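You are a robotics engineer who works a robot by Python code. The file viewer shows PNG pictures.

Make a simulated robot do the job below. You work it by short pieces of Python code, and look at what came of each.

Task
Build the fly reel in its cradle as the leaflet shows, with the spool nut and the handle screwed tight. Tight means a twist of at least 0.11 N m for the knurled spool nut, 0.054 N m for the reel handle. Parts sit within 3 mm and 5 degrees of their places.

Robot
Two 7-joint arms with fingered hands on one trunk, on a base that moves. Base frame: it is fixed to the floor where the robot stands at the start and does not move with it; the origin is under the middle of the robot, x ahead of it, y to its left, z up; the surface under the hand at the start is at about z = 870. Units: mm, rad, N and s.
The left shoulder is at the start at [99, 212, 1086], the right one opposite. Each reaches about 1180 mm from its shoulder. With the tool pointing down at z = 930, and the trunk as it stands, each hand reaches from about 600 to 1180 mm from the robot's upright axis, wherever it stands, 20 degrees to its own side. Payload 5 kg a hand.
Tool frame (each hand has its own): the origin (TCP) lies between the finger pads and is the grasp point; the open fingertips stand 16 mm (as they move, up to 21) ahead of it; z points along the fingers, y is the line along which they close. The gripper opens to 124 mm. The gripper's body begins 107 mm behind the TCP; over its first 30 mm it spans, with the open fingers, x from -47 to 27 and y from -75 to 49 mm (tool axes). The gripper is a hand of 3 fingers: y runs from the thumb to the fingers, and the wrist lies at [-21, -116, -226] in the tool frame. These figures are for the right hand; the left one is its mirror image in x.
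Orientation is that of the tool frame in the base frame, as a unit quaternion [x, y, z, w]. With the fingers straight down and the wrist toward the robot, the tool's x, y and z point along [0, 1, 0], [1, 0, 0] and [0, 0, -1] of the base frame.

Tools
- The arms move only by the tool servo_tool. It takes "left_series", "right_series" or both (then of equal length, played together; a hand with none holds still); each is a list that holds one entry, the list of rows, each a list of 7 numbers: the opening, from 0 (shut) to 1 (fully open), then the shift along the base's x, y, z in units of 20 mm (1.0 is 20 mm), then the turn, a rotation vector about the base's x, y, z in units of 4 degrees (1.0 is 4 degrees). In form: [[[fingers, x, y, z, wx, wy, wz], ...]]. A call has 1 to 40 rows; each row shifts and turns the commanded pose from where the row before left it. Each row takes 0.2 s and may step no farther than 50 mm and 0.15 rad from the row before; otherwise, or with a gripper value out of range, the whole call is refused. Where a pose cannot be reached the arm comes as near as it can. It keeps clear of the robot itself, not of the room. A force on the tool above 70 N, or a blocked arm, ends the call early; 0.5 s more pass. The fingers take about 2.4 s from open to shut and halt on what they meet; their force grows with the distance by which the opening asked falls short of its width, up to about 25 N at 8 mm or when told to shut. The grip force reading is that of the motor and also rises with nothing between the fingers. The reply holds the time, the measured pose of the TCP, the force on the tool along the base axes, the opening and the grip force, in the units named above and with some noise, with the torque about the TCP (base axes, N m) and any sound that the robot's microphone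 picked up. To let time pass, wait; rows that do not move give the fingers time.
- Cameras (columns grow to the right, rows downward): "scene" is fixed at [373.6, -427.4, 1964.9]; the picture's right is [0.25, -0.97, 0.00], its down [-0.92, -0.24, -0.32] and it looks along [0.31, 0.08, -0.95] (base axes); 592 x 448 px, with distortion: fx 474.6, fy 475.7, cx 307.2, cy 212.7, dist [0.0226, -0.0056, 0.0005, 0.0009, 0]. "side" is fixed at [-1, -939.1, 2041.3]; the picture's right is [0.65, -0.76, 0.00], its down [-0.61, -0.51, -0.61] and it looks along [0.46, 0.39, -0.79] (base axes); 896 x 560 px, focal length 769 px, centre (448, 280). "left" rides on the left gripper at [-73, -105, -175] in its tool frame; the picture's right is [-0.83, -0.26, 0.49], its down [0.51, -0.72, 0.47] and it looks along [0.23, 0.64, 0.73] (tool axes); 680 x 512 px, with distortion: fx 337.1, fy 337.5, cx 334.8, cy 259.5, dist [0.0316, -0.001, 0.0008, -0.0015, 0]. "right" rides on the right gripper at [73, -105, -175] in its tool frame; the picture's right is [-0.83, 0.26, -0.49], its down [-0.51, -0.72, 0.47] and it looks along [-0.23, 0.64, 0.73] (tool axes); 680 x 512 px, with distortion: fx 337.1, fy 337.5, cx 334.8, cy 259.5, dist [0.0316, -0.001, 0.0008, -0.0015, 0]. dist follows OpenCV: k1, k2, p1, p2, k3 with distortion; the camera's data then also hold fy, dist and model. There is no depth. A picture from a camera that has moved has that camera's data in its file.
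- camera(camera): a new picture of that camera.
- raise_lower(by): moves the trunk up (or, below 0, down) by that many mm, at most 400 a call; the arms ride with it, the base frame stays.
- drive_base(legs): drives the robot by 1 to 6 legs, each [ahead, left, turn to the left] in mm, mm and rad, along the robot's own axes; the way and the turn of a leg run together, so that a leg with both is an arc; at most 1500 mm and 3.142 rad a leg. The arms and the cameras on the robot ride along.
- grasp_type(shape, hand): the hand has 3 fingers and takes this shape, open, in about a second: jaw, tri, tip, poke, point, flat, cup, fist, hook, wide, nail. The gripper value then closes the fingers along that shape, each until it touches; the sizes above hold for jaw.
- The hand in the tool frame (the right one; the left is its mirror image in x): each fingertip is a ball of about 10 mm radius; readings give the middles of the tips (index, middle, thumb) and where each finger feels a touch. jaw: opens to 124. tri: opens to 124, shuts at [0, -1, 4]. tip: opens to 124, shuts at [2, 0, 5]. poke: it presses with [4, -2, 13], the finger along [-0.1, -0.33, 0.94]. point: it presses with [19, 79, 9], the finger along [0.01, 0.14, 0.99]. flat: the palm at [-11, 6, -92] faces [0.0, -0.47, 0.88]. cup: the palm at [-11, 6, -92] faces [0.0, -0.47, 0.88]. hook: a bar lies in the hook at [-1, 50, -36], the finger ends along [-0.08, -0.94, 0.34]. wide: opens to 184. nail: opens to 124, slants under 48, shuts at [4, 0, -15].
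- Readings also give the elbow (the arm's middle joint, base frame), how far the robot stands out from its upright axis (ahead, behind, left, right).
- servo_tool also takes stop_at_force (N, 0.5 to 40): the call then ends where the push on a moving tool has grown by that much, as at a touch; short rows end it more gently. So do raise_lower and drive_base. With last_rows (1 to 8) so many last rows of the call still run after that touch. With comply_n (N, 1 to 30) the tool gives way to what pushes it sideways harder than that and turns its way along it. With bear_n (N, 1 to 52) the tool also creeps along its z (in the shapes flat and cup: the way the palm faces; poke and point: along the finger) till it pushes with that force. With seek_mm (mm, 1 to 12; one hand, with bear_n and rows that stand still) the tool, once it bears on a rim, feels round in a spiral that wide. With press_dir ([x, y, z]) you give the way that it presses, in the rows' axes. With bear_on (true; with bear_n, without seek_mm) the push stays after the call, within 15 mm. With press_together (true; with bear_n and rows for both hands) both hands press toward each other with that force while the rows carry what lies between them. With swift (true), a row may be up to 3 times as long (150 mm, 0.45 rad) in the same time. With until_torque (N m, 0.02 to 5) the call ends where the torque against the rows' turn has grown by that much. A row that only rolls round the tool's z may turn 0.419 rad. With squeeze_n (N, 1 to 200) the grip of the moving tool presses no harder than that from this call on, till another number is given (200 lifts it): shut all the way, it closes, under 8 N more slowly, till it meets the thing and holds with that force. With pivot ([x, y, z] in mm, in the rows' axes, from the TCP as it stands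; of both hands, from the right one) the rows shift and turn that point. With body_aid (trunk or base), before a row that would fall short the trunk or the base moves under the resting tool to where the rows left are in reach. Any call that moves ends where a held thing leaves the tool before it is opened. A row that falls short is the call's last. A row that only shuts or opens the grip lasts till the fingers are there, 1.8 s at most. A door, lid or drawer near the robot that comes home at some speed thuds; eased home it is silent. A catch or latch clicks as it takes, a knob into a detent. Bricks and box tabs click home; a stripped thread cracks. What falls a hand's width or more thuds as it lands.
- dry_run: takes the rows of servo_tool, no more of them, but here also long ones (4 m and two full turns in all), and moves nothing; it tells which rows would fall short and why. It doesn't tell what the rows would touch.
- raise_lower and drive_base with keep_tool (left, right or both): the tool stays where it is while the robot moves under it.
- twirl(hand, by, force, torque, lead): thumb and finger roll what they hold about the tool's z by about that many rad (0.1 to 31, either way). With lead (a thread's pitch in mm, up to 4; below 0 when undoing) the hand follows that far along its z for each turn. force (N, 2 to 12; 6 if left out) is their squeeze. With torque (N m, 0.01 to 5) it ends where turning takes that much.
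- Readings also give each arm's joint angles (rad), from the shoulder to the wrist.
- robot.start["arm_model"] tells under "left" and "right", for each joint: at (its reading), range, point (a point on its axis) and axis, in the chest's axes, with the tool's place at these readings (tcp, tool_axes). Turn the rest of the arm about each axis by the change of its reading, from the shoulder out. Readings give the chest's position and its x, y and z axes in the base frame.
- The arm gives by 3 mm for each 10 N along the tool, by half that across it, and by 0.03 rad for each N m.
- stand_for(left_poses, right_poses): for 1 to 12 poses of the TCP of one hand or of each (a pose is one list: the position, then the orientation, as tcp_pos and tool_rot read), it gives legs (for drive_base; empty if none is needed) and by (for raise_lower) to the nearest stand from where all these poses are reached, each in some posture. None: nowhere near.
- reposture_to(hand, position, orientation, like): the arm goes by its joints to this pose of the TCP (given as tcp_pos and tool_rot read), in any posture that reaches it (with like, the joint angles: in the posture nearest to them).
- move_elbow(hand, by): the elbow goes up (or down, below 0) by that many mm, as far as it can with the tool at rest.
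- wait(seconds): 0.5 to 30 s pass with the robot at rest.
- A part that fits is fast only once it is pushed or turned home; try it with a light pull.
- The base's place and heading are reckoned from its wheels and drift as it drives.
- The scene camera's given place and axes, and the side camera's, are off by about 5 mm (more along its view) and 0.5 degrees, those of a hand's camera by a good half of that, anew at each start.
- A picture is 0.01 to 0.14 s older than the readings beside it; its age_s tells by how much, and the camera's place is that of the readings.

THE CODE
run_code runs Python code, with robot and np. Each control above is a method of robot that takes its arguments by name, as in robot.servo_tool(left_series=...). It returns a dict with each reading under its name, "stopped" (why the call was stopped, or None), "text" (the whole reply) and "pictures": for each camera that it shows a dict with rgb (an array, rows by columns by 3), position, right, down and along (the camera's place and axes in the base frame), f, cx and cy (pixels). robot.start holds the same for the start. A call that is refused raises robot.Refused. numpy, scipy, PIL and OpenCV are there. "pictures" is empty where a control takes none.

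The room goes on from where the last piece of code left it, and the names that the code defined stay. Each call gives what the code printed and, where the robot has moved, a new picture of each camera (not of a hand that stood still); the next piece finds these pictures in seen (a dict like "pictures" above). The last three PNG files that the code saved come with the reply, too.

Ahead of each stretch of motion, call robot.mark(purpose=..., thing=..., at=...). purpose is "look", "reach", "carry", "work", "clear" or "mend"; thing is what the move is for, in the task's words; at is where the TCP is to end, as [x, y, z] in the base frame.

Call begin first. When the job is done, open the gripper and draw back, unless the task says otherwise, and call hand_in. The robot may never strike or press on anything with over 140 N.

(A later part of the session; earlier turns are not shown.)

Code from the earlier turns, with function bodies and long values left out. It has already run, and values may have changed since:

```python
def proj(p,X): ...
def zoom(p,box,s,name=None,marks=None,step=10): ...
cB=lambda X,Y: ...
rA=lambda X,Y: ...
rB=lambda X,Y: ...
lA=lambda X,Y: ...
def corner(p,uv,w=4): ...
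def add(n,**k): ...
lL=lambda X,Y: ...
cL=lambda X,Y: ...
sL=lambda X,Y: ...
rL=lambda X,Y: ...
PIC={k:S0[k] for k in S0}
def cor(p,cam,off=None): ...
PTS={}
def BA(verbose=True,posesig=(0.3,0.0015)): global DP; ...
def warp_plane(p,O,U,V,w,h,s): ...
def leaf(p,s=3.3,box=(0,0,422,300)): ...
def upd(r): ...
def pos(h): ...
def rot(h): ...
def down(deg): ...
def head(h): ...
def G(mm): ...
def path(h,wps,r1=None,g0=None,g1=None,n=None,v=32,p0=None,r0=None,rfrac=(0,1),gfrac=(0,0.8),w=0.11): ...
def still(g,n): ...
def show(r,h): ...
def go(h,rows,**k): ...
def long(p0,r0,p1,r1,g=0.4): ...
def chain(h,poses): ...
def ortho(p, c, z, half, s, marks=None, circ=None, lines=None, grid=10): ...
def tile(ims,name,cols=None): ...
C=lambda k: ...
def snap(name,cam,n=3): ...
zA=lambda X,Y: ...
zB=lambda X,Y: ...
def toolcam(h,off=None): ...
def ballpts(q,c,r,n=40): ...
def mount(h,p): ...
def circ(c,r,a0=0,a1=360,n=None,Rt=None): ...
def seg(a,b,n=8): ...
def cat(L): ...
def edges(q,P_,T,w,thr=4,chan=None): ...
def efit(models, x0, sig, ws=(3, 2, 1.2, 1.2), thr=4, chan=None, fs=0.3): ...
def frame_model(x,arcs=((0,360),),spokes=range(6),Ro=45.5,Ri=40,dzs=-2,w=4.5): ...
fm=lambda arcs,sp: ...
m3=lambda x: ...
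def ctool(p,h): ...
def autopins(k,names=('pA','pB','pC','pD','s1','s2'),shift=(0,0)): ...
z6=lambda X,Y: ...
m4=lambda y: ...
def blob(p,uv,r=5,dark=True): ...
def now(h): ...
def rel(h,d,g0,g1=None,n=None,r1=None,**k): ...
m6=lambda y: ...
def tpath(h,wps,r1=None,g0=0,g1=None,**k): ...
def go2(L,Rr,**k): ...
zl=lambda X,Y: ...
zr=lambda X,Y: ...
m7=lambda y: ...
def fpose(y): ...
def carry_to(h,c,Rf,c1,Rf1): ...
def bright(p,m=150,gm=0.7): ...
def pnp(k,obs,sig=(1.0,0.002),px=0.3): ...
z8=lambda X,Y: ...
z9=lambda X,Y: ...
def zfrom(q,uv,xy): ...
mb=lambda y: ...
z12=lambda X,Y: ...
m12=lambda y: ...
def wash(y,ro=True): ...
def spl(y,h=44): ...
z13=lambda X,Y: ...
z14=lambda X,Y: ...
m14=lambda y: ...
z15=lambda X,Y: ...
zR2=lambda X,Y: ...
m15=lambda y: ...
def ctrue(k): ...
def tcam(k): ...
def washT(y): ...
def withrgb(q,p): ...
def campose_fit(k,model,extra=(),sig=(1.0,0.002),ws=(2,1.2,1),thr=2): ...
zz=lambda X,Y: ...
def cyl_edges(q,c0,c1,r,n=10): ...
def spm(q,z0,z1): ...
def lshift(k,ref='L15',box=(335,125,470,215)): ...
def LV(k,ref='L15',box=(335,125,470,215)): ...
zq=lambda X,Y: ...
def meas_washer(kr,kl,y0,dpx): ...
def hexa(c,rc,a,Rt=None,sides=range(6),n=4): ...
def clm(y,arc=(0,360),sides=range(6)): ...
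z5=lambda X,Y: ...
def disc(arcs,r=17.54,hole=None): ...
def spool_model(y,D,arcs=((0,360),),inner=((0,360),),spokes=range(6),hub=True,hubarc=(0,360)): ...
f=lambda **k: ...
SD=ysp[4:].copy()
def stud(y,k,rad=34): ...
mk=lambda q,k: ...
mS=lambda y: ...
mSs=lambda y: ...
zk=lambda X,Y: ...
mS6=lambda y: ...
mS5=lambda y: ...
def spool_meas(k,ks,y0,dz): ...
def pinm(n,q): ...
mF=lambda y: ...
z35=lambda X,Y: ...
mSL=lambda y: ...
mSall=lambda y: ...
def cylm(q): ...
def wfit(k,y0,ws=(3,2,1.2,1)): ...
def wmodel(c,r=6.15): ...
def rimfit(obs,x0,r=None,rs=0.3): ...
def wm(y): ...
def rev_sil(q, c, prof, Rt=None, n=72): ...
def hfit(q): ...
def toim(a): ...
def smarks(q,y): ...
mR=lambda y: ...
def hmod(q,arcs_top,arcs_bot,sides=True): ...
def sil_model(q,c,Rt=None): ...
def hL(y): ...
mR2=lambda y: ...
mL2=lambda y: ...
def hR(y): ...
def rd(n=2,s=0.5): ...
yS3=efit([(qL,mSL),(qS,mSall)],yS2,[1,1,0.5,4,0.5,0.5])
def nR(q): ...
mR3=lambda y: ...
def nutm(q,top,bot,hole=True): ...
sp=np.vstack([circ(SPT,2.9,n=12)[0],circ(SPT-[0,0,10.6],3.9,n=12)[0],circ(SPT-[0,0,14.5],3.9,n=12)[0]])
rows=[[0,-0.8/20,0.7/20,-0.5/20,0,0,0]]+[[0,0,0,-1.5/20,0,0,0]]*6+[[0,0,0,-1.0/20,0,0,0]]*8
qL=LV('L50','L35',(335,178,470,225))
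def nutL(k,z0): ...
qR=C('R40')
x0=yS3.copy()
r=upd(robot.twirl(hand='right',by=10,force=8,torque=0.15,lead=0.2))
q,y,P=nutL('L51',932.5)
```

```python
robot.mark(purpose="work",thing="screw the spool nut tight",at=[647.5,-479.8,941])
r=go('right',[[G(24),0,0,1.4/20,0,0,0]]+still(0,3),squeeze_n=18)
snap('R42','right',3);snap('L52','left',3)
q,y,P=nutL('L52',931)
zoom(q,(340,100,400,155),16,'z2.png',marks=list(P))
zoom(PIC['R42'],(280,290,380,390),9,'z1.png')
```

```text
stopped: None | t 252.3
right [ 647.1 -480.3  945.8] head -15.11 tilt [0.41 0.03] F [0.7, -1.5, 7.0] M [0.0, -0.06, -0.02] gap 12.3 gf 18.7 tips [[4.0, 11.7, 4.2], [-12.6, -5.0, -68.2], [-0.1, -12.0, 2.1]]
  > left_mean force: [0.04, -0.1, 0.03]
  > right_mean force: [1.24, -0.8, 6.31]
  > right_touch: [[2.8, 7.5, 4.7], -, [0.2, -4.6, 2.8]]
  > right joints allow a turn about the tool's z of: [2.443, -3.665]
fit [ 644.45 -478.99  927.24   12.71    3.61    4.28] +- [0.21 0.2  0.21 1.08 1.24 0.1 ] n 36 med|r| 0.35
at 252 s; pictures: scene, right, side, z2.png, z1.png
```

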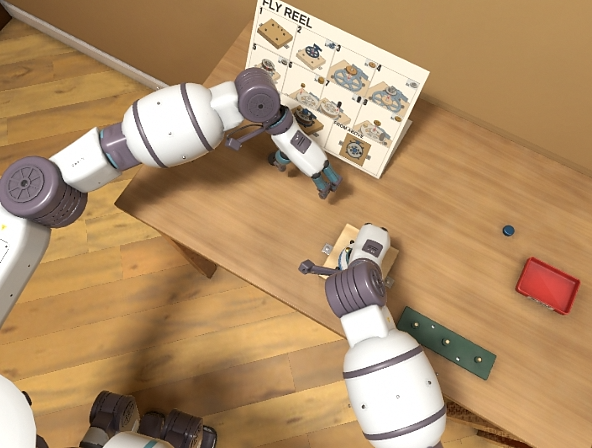

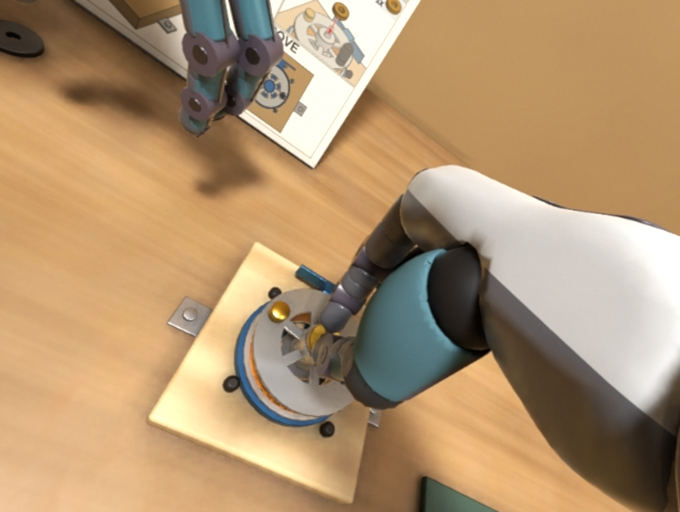

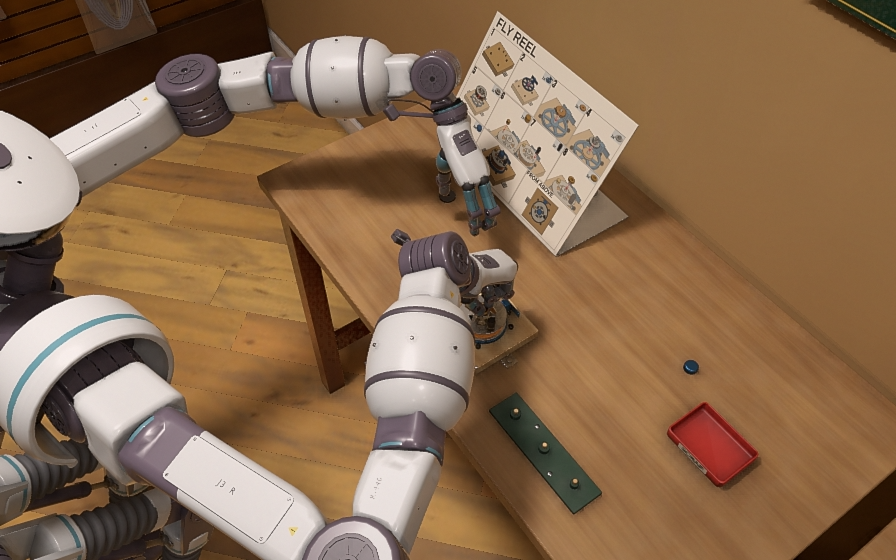

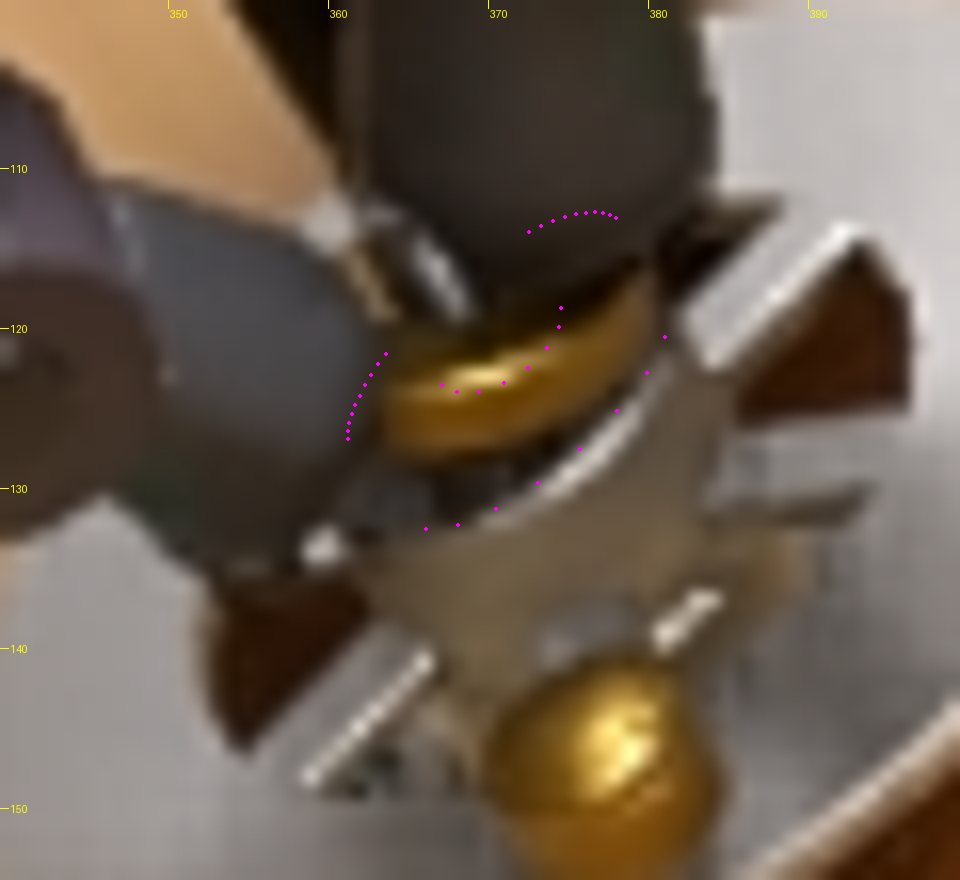

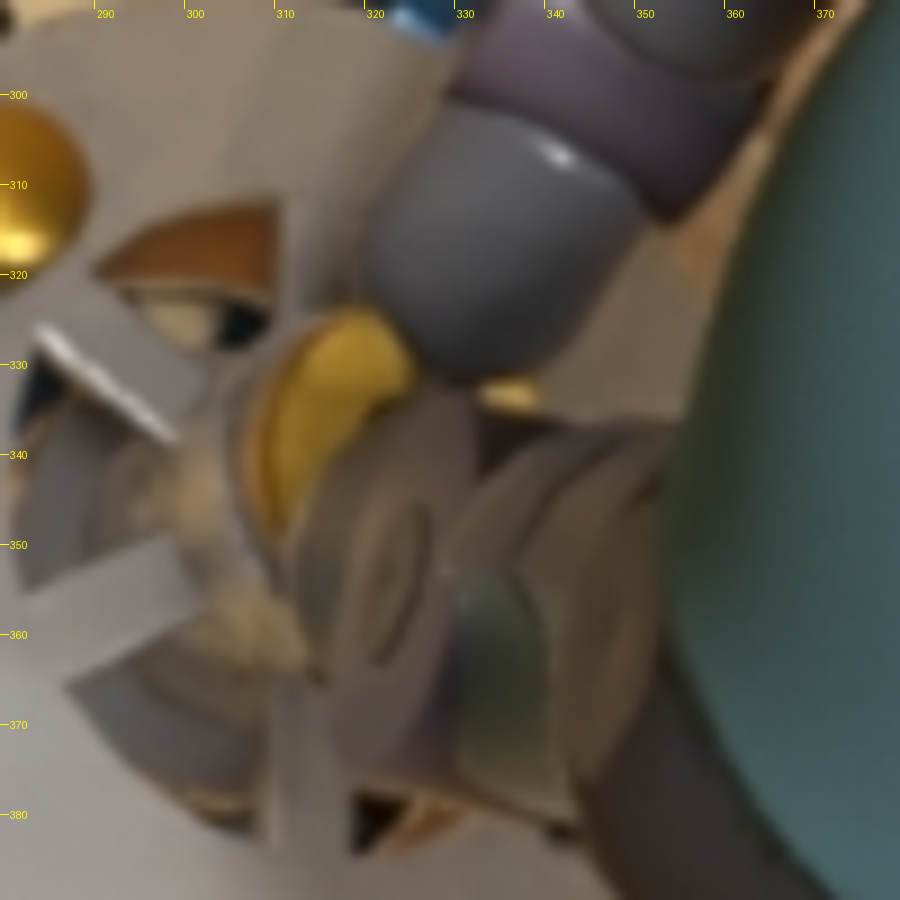

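```python
ims=[]
for k in ('L48','L50','L51','L52'):
    ims.append(zoom(bright(PIC[k],200,0.75),(345,100,395,145),10))
tile(ims,'z1.png',2)
ims=[]
for k in ('R34','R40','R41','R42'):
    b=(295,305,355,365) if k!='R34' else (245,300,305,360)
    ims.append(zoom(bright(PIC[k],200,0.75),b,8))
tile(ims,'z2.png',2)
zoom(PIC['L52'],(300,70,460,210),6,'z3.png')
```

```text
at 252 s; pictures: z1.png, z2.png, z3.png
```

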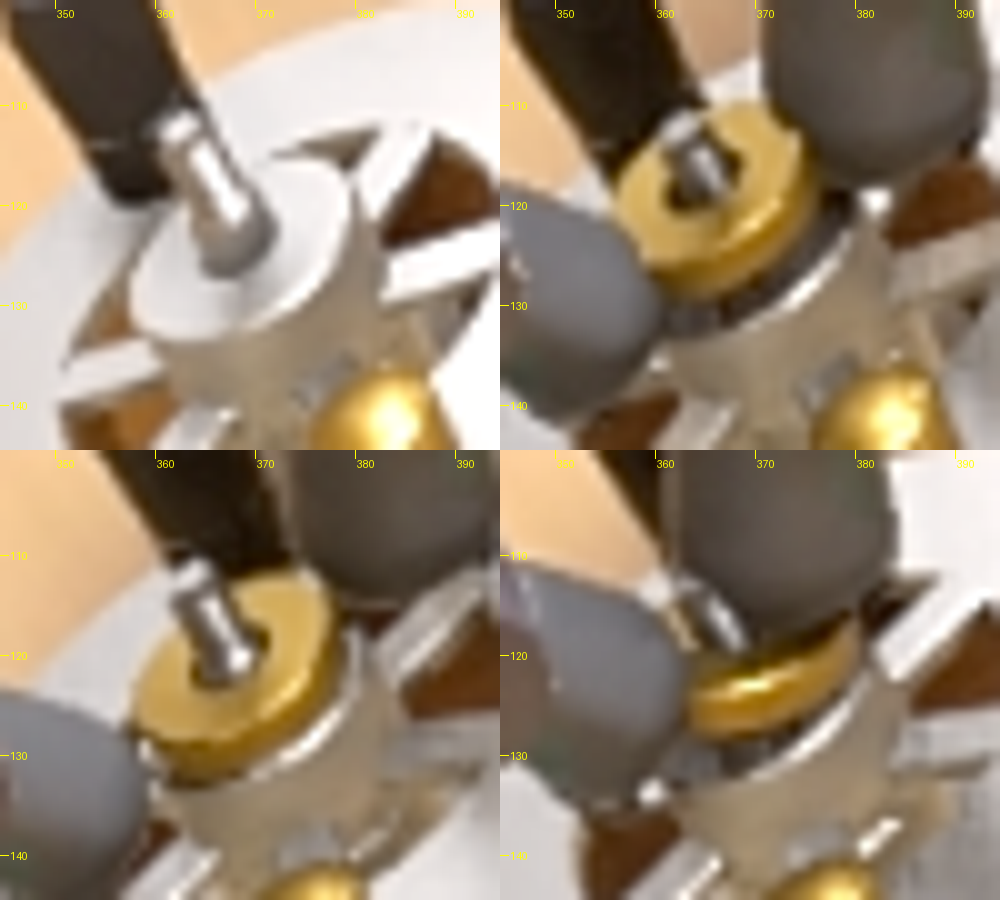

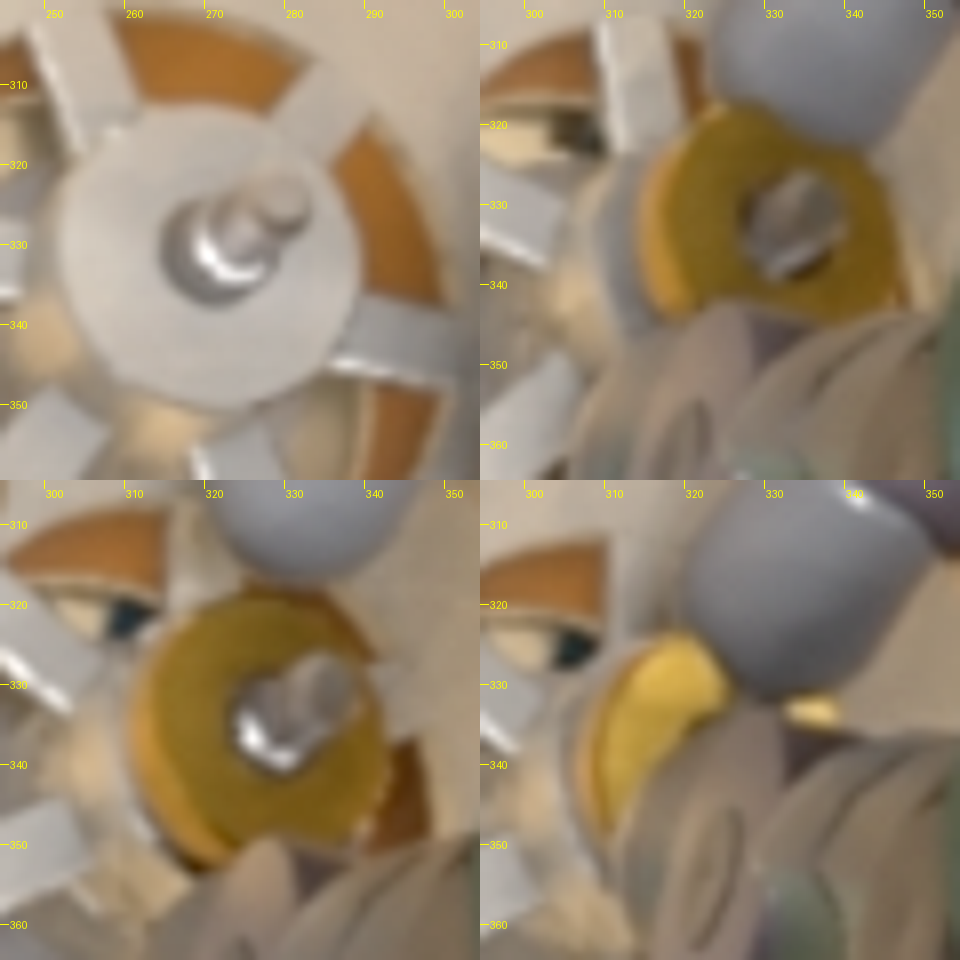

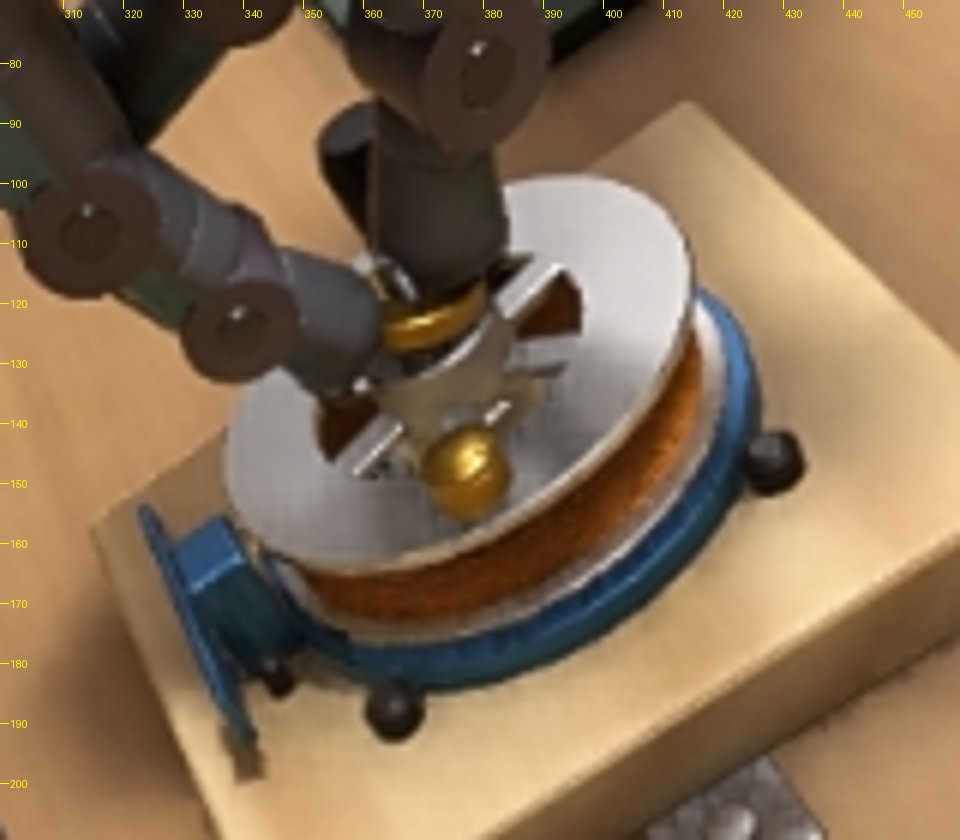

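```python
robot.mark(purpose="mend",thing="spool nut: open the pinch that rode over it",at=[647.5,-479.8,941.5])
r=go('right',still(G(27),3))
snap('R43','right',3);snap('L53','left',3)
q,y,P=nutL('L53',931)
zoom(bright(q,200,0.75),(340,100,400,155),16,'z2.png',marks=list(P))
zoom(bright(PIC['R43'],200,0.75),(280,290,380,390),9,'z1.png')
```

```text
stopped: None | t 254.9
right [ 648.1 -480.4  946.5] head -15.11 tilt [0.41 0.03] F [-0.3, 0.2, 1.0] M [0.04, -0.02, -0.01] gap 27.7 gf 0.1 tips [[1.6, 23.1, 4.3], [-12.0, -5.9, -58.4], [-0.7, -24.1, 2.7]]
  > left_mean force: [0.22, 0.04, -0.14]
  > right_mean force: [0.13, -0.34, 0.66]
  > right joints allow a turn about the tool's z of: [2.443, -3.665]
fit [ 646.32 -478.96  929.76   -0.76    0.05    4.28] +- [0.17 0.21 0.18 0.87 0.87 0.1 ] n 36 med|r| 0.20
at 255 s; pictures: scene, right, side, z2.png, z1.png
```

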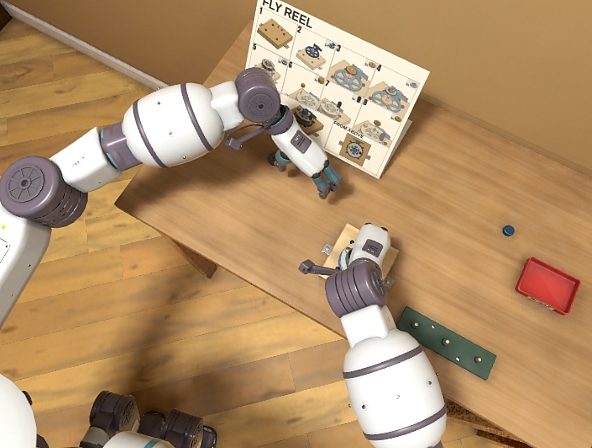

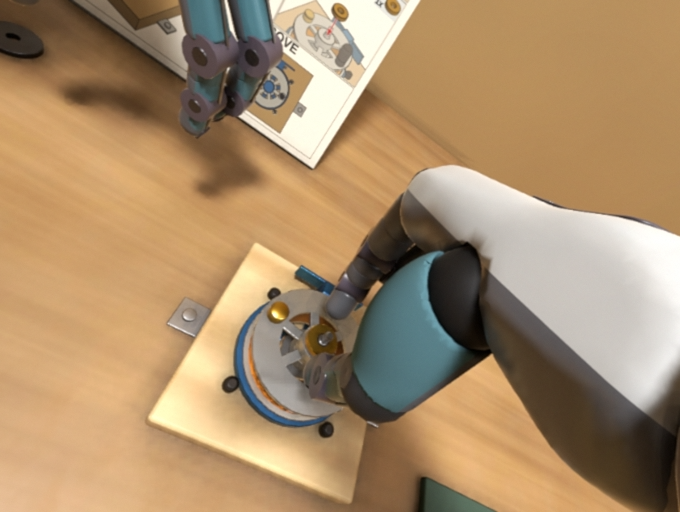

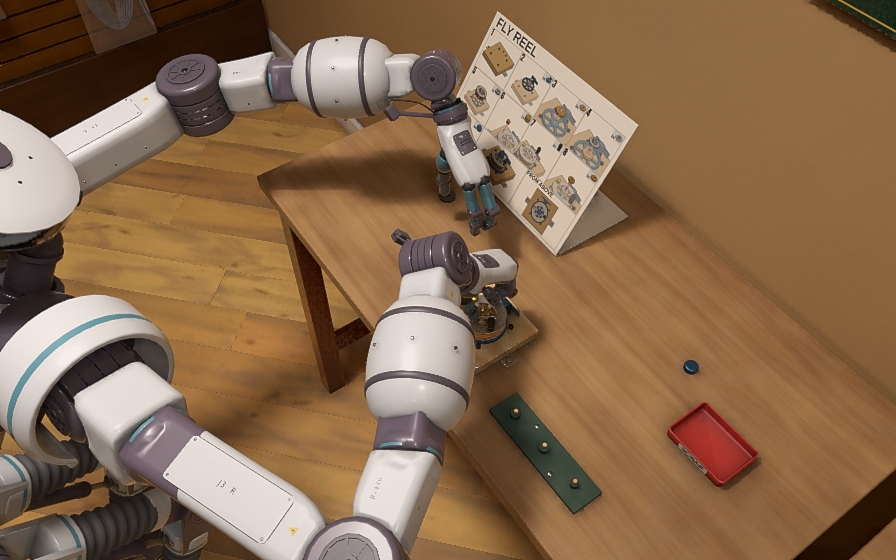

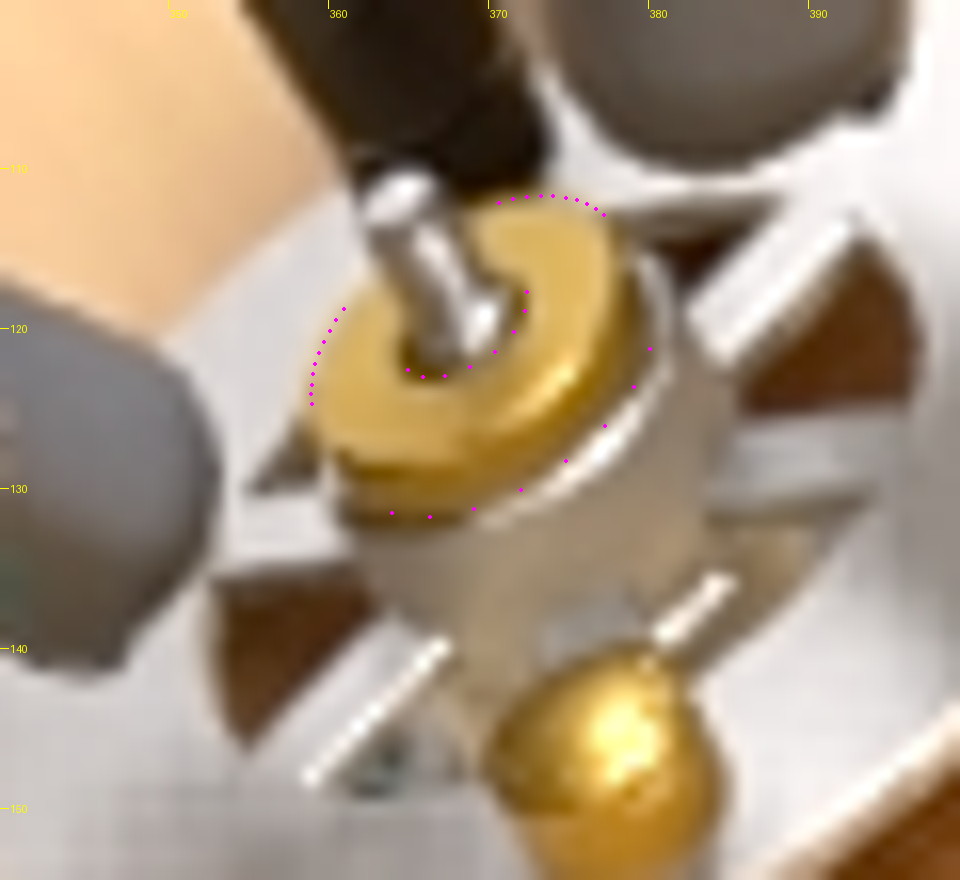

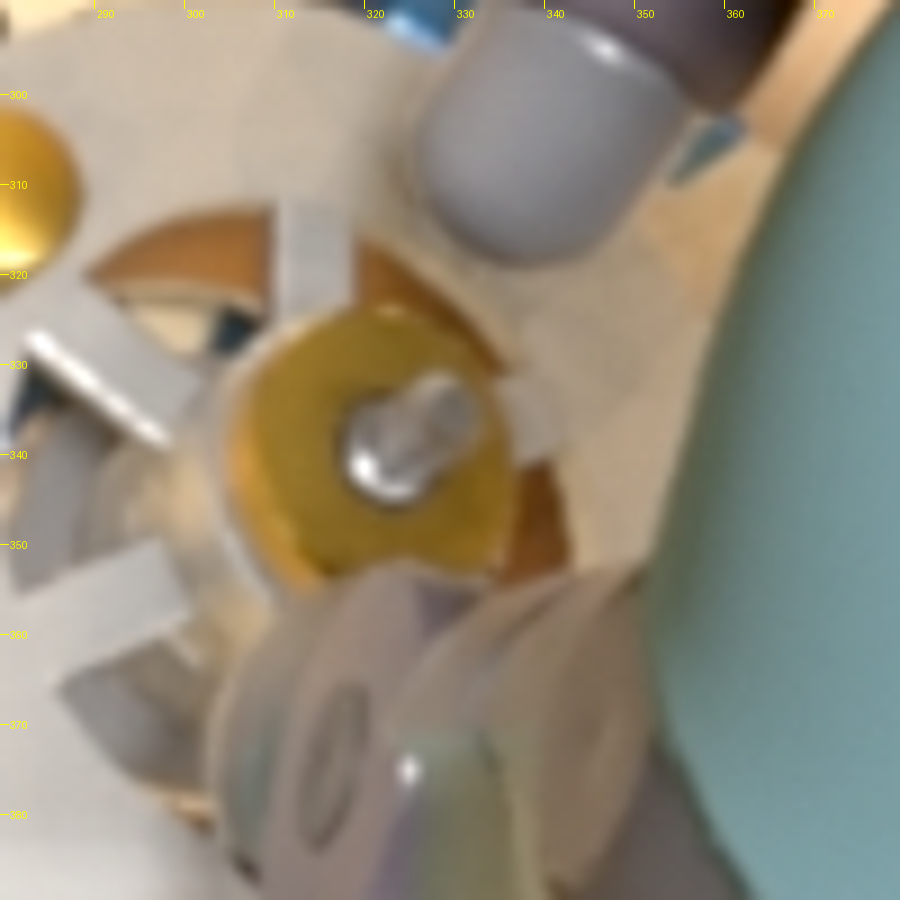

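```python
qR=C('R43'); qL=LV('L53','L35',(335,178,470,225))
mR4=lambda y:spool_model(list(y[:6]),SD,arcs=[(5,160)],spokes=[0,1,5],hub=False)
mL4=lambda y:spool_model(list(y[:6]),SD,arcs=[(-55,130)],spokes=[0,1,5],hub=False)
yL=efit([(qL,mL4)],[646.8,-478.5,921.7,62,0,0],[1,1,0.1,4,0.2,0.2])
yR=efit([(qR,mR4)],yL,[3,3,2,3,0.2,0.2],ws=(5,3,2,1.2,1.2))
def topm(q,arcs):
    def fn(y):
        c=np.array(y[:3]);a=sil_model(q,c)
        return cat([circ(c,10.5,a+a0,a+a1,n=10) for a0,a1 in arcs])
    return (q,fn)
t,Q=ctrue('R43'); print('t',t)
for dz in (-1,0,1):
    x0=yL.copy();x0[2]+=dz
    y=efit([(qR,mR4)],x0,[3,3,0.01,3,0.2,0.2],ws=(5,3,2,1.2,1.2))
    q=dict(qR);q['position']=qR['position']-(y-yL)[:3]
    ms=[topm(q,[(130,270)]),topm(qL,[(100,150),(215,260)])]
    yt=efit(ms,[646.6,-478.6,935.4],[2,2,2])
    tt=t-(y-yL)[:3]; print(dz,'tcp',tt,'nut top in tool',Q.inv().apply(yt-tt))
zoom(bright(q,200,0.75),(240,270,380,400),7,'z1.png',marks=list(proj(q,np.vstack([ms[0][1](yt)[0],mR4(yL)[0]]))))
zoom(bright(qL,200,0.75),(330,90,420,175),11,'z2.png',marks=list(proj(qL,np.vstack([ms[1][1](yt)[0],mL4(yL)[0]]))))
```

```text
fit [ 646.57 -478.64  921.72   64.98   -4.74    0.37] +- [0.13 0.25 0.11 0.54 0.44 0.38] n 69 med|r| 0.30
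fit [ 647.19 -478.11  920.98   63.34   -1.36    0.42] +- [0.18 0.25 0.67 0.35 0.69 0.21] n 62 med|r| 0.21
t [ 647.8  -479.79  946.89]
fit [ 647.26 -478.21  920.72   63.27   -1.37    0.41] +- [0.1  0.1  0.01 0.27 0.7  0.19] n 62 med|r| 0.21
fit [ 647.08 -477.67  935.92] +- [0.13 0.28 0.22] n 30 med|r| 0.24
-1 tcp [ 647.11 -480.22  947.89] nut top in tool [ 2.41 -0.75 11.98]
fit [ 647.   -477.86  921.72   63.56   -1.43    0.47] +- [0.1  0.1  0.01 0.28 0.68 0.26] n 62 med|r| 0.21
fit [ 646.93 -477.62  935.84] +- [0.12 0.25 0.2 ] n 30 med|r| 0.17
0 tcp [ 647.37 -480.56  946.89] nut top in tool [ 2.68 -1.24 11.06]
fit [ 646.85 -477.56  922.72   63.99   -1.87    0.45] +- [0.1  0.1  0.01 0.27 0.67 0.24] n 62 med|r| 0.22
fit [ 646.71 -477.62  935.71] +- [0.11 0.25 0.18] n 30 med|r| 0.12
1 tcp [ 647.52 -480.87  945.89] nut top in tool [ 2.88 -1.67 10.19]
at 255 s; pictures: z1.png, z2.png
```

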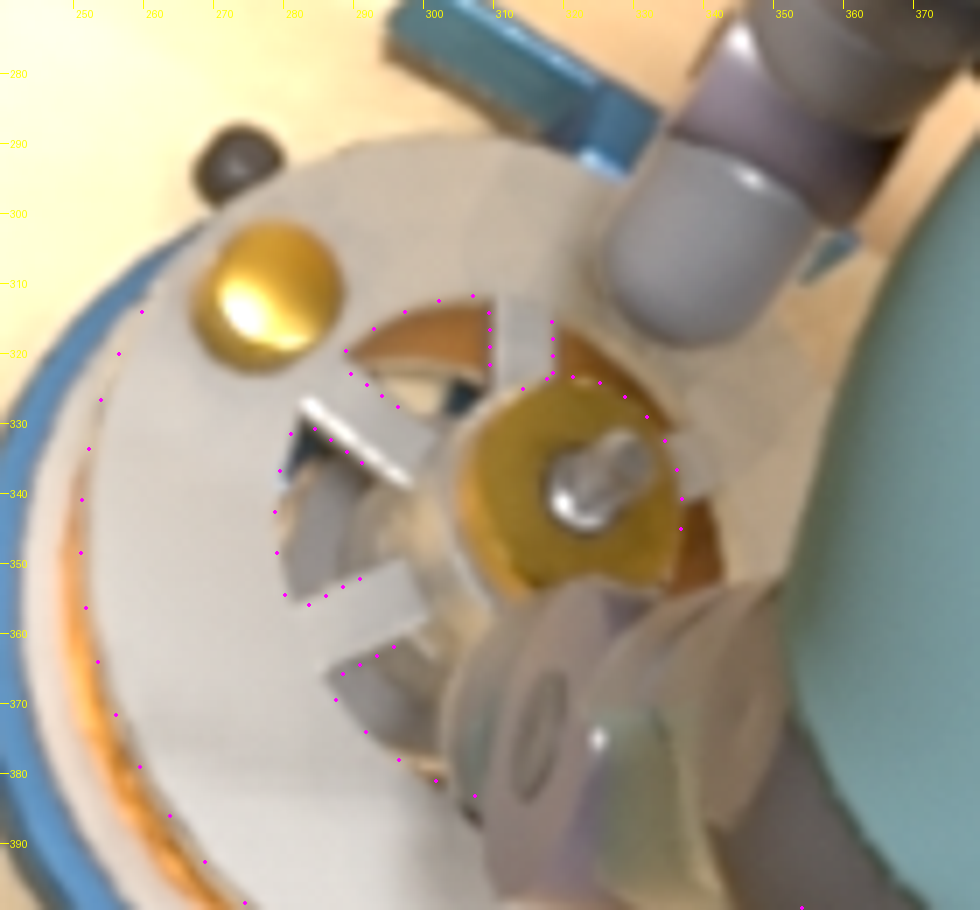

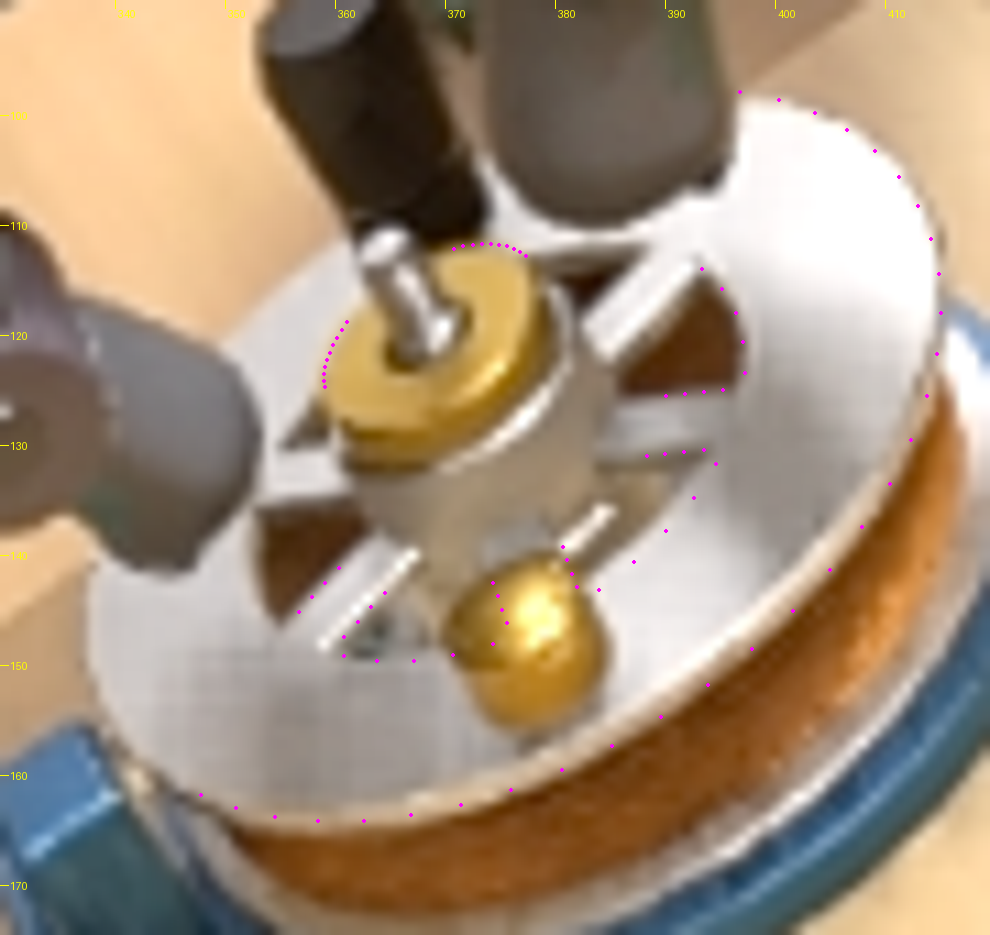

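```python
robot.mark(purpose="mend",thing="spool nut: pinch it lower, at its rim",at=[647,-479,939])
d=Q.apply([1.4,-1.0,0])
g=G(27)
rows=[[g,d[0]/20,d[1]/20,-2/20,0,0,0],[g,0,0,-2/20,0,0,0]]+[[g,0,0,-1/20,0,0,0]]*7
r=go('right',rows,stop_at_force=2.0)
snap('R44','right',3);snap('L54','left',3)
zoom(bright(PIC['L54'],200,0.75),(335,100,405,160),14,'z2.png')
zoom(bright(PIC['R44'],200,0.75),(280,290,380,390),9,'z1.png',marks=list(proj(tcam('R44'),circ([1.3,-0.3,3],10.5,n=30)[0])))
```

```text
stopped: stopped in row 4 (right hand): the force on the tool changed by as much as was asked; the commanded pose now lies on the row's line, as far along as the tool got | t 256.2
right [ 645.3 -477.2  937.5] head -15.11 tilt [0.41 0.03] F [0.7, 0.6, 0.5] M [0.01, 0.0, -0.02] gap 27.6 gf 0.0 tips [[1.6, 23.1, 4.3], [-12.0, -4.4, -56.4], [-0.7, -24.1, 2.7]]
  > right joints allow a turn about the tool's z of: [2.443, -3.665]
  > stopped in row 4 (right hand): the force on the tool changed by as much as was asked; the commanded pose now lies on the row's line, as far along as the tool got
at 256 s; pictures: scene, right, side, z2.png, z1.png
```

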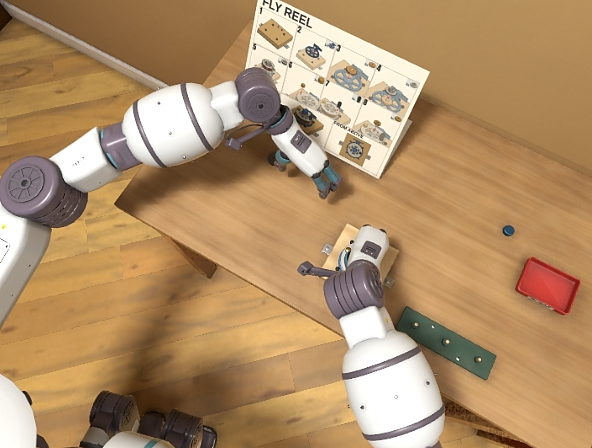

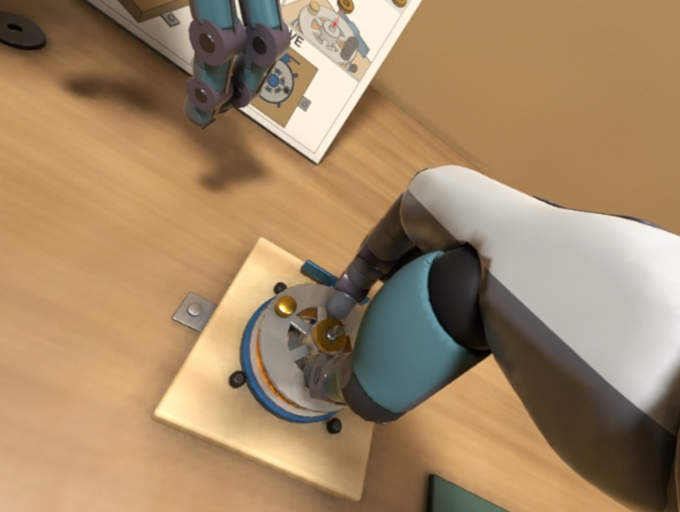

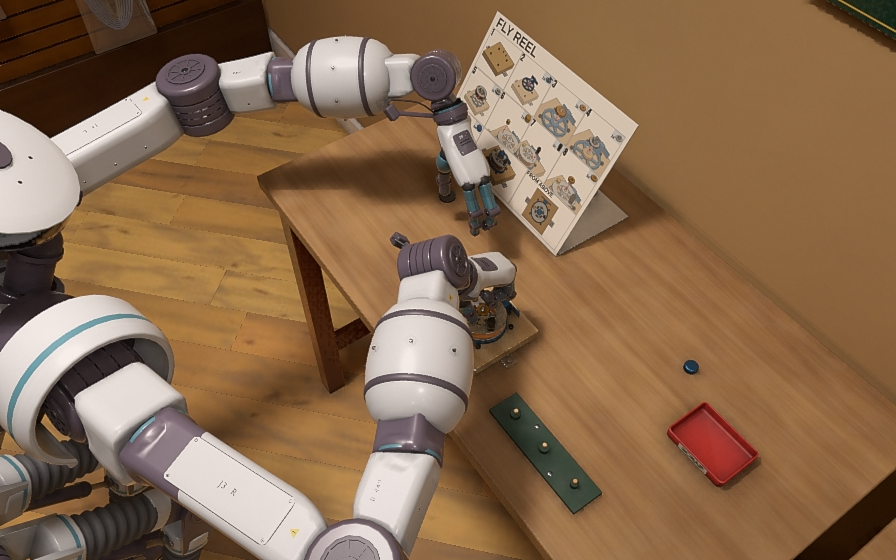

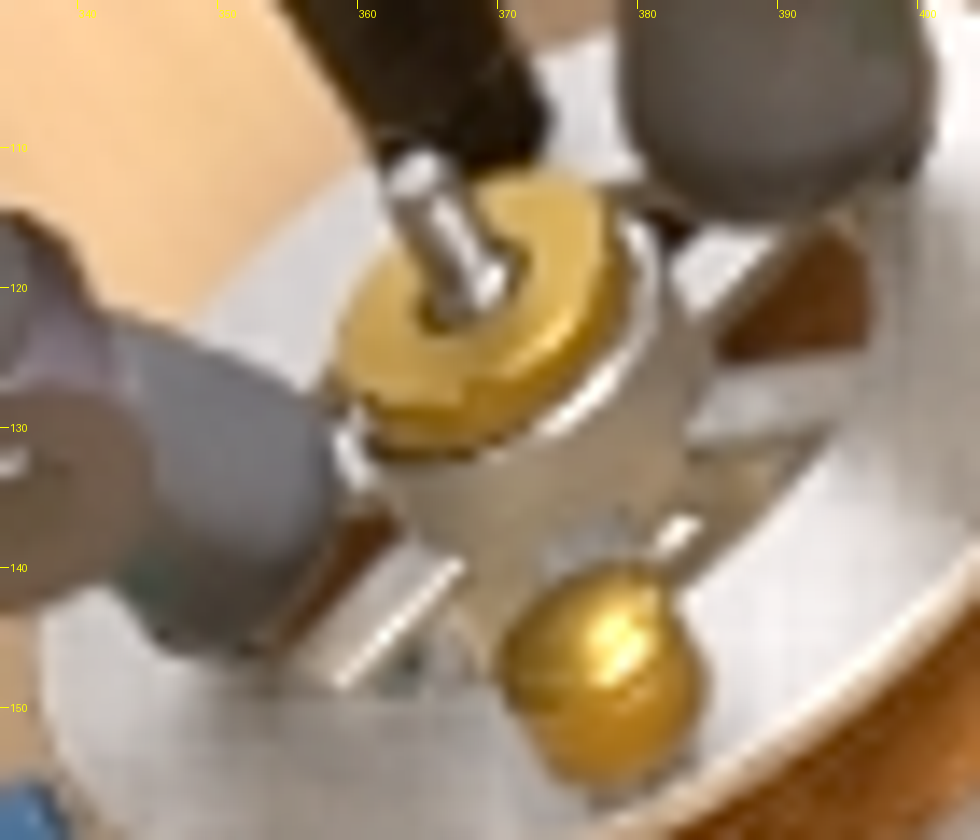

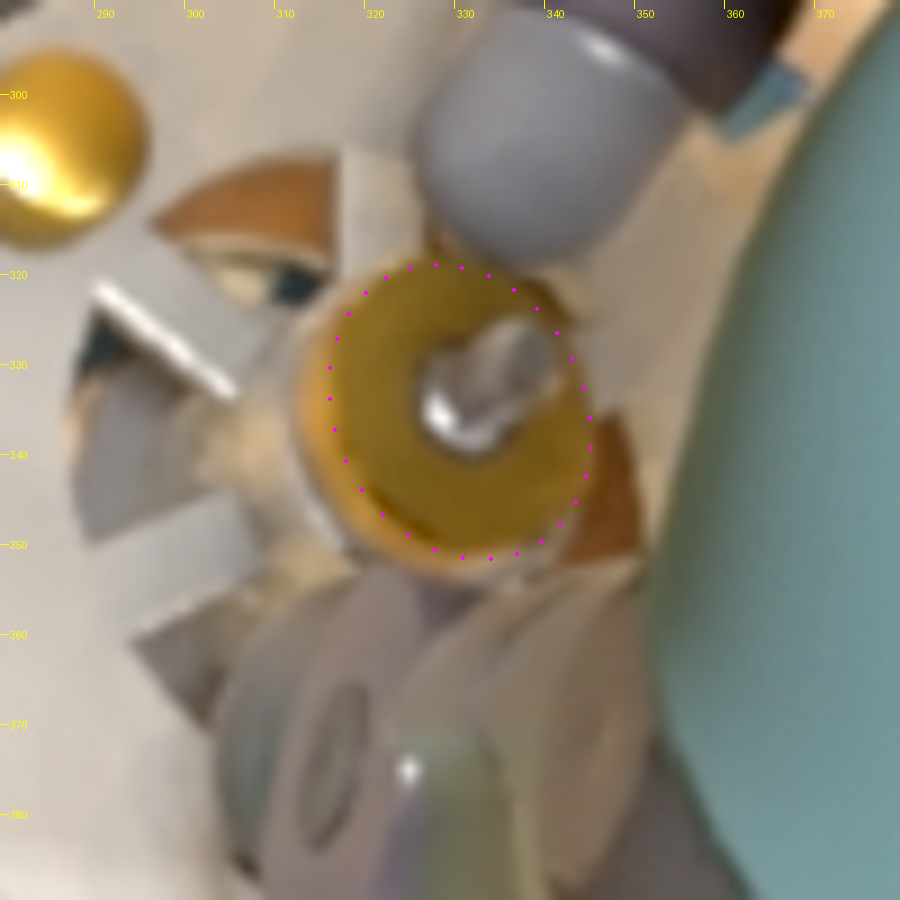

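```python
r=go('right',still(0,3),squeeze_n=12)
snap('R45','right',3);snap('L55','left',3)
zoom(bright(PIC['L55'],200,0.75),(335,100,405,160),14,'z2.png')
zoom(bright(PIC['R45'],200,0.75),(280,290,380,390),9,'z1.png',marks=list(proj(tcam('R45'),circ([1.3,-0.3,3],10.5,n=30)[0])))
```

```text
stopped: None | t 257.4
right [ 645.2 -477.2  938. ] head -14.95 tilt [0.41 0.03] F [-1.1, 0.2, 1.8] M [-0.01, 0.0, 0.0] gap 19.8 gf 5.2 tips [[2.8, 18.2, 5.5], [-12.1, -4.1, -61.6], [-0.2, -19.3, 4.0]]
  > left_mean force: [0.06, 0.06, 0.05]
  > right_mean force: [-0.05, -0.46, 0.59]
  > right_touch: [[0.5, 12.5, 7.8], -, [0.9, -10.8, 7.7]]
  > right joints allow a turn about the tool's z of: [2.443, -3.665]
at 257 s; pictures: scene, right, side, z2.png, z1.png
```

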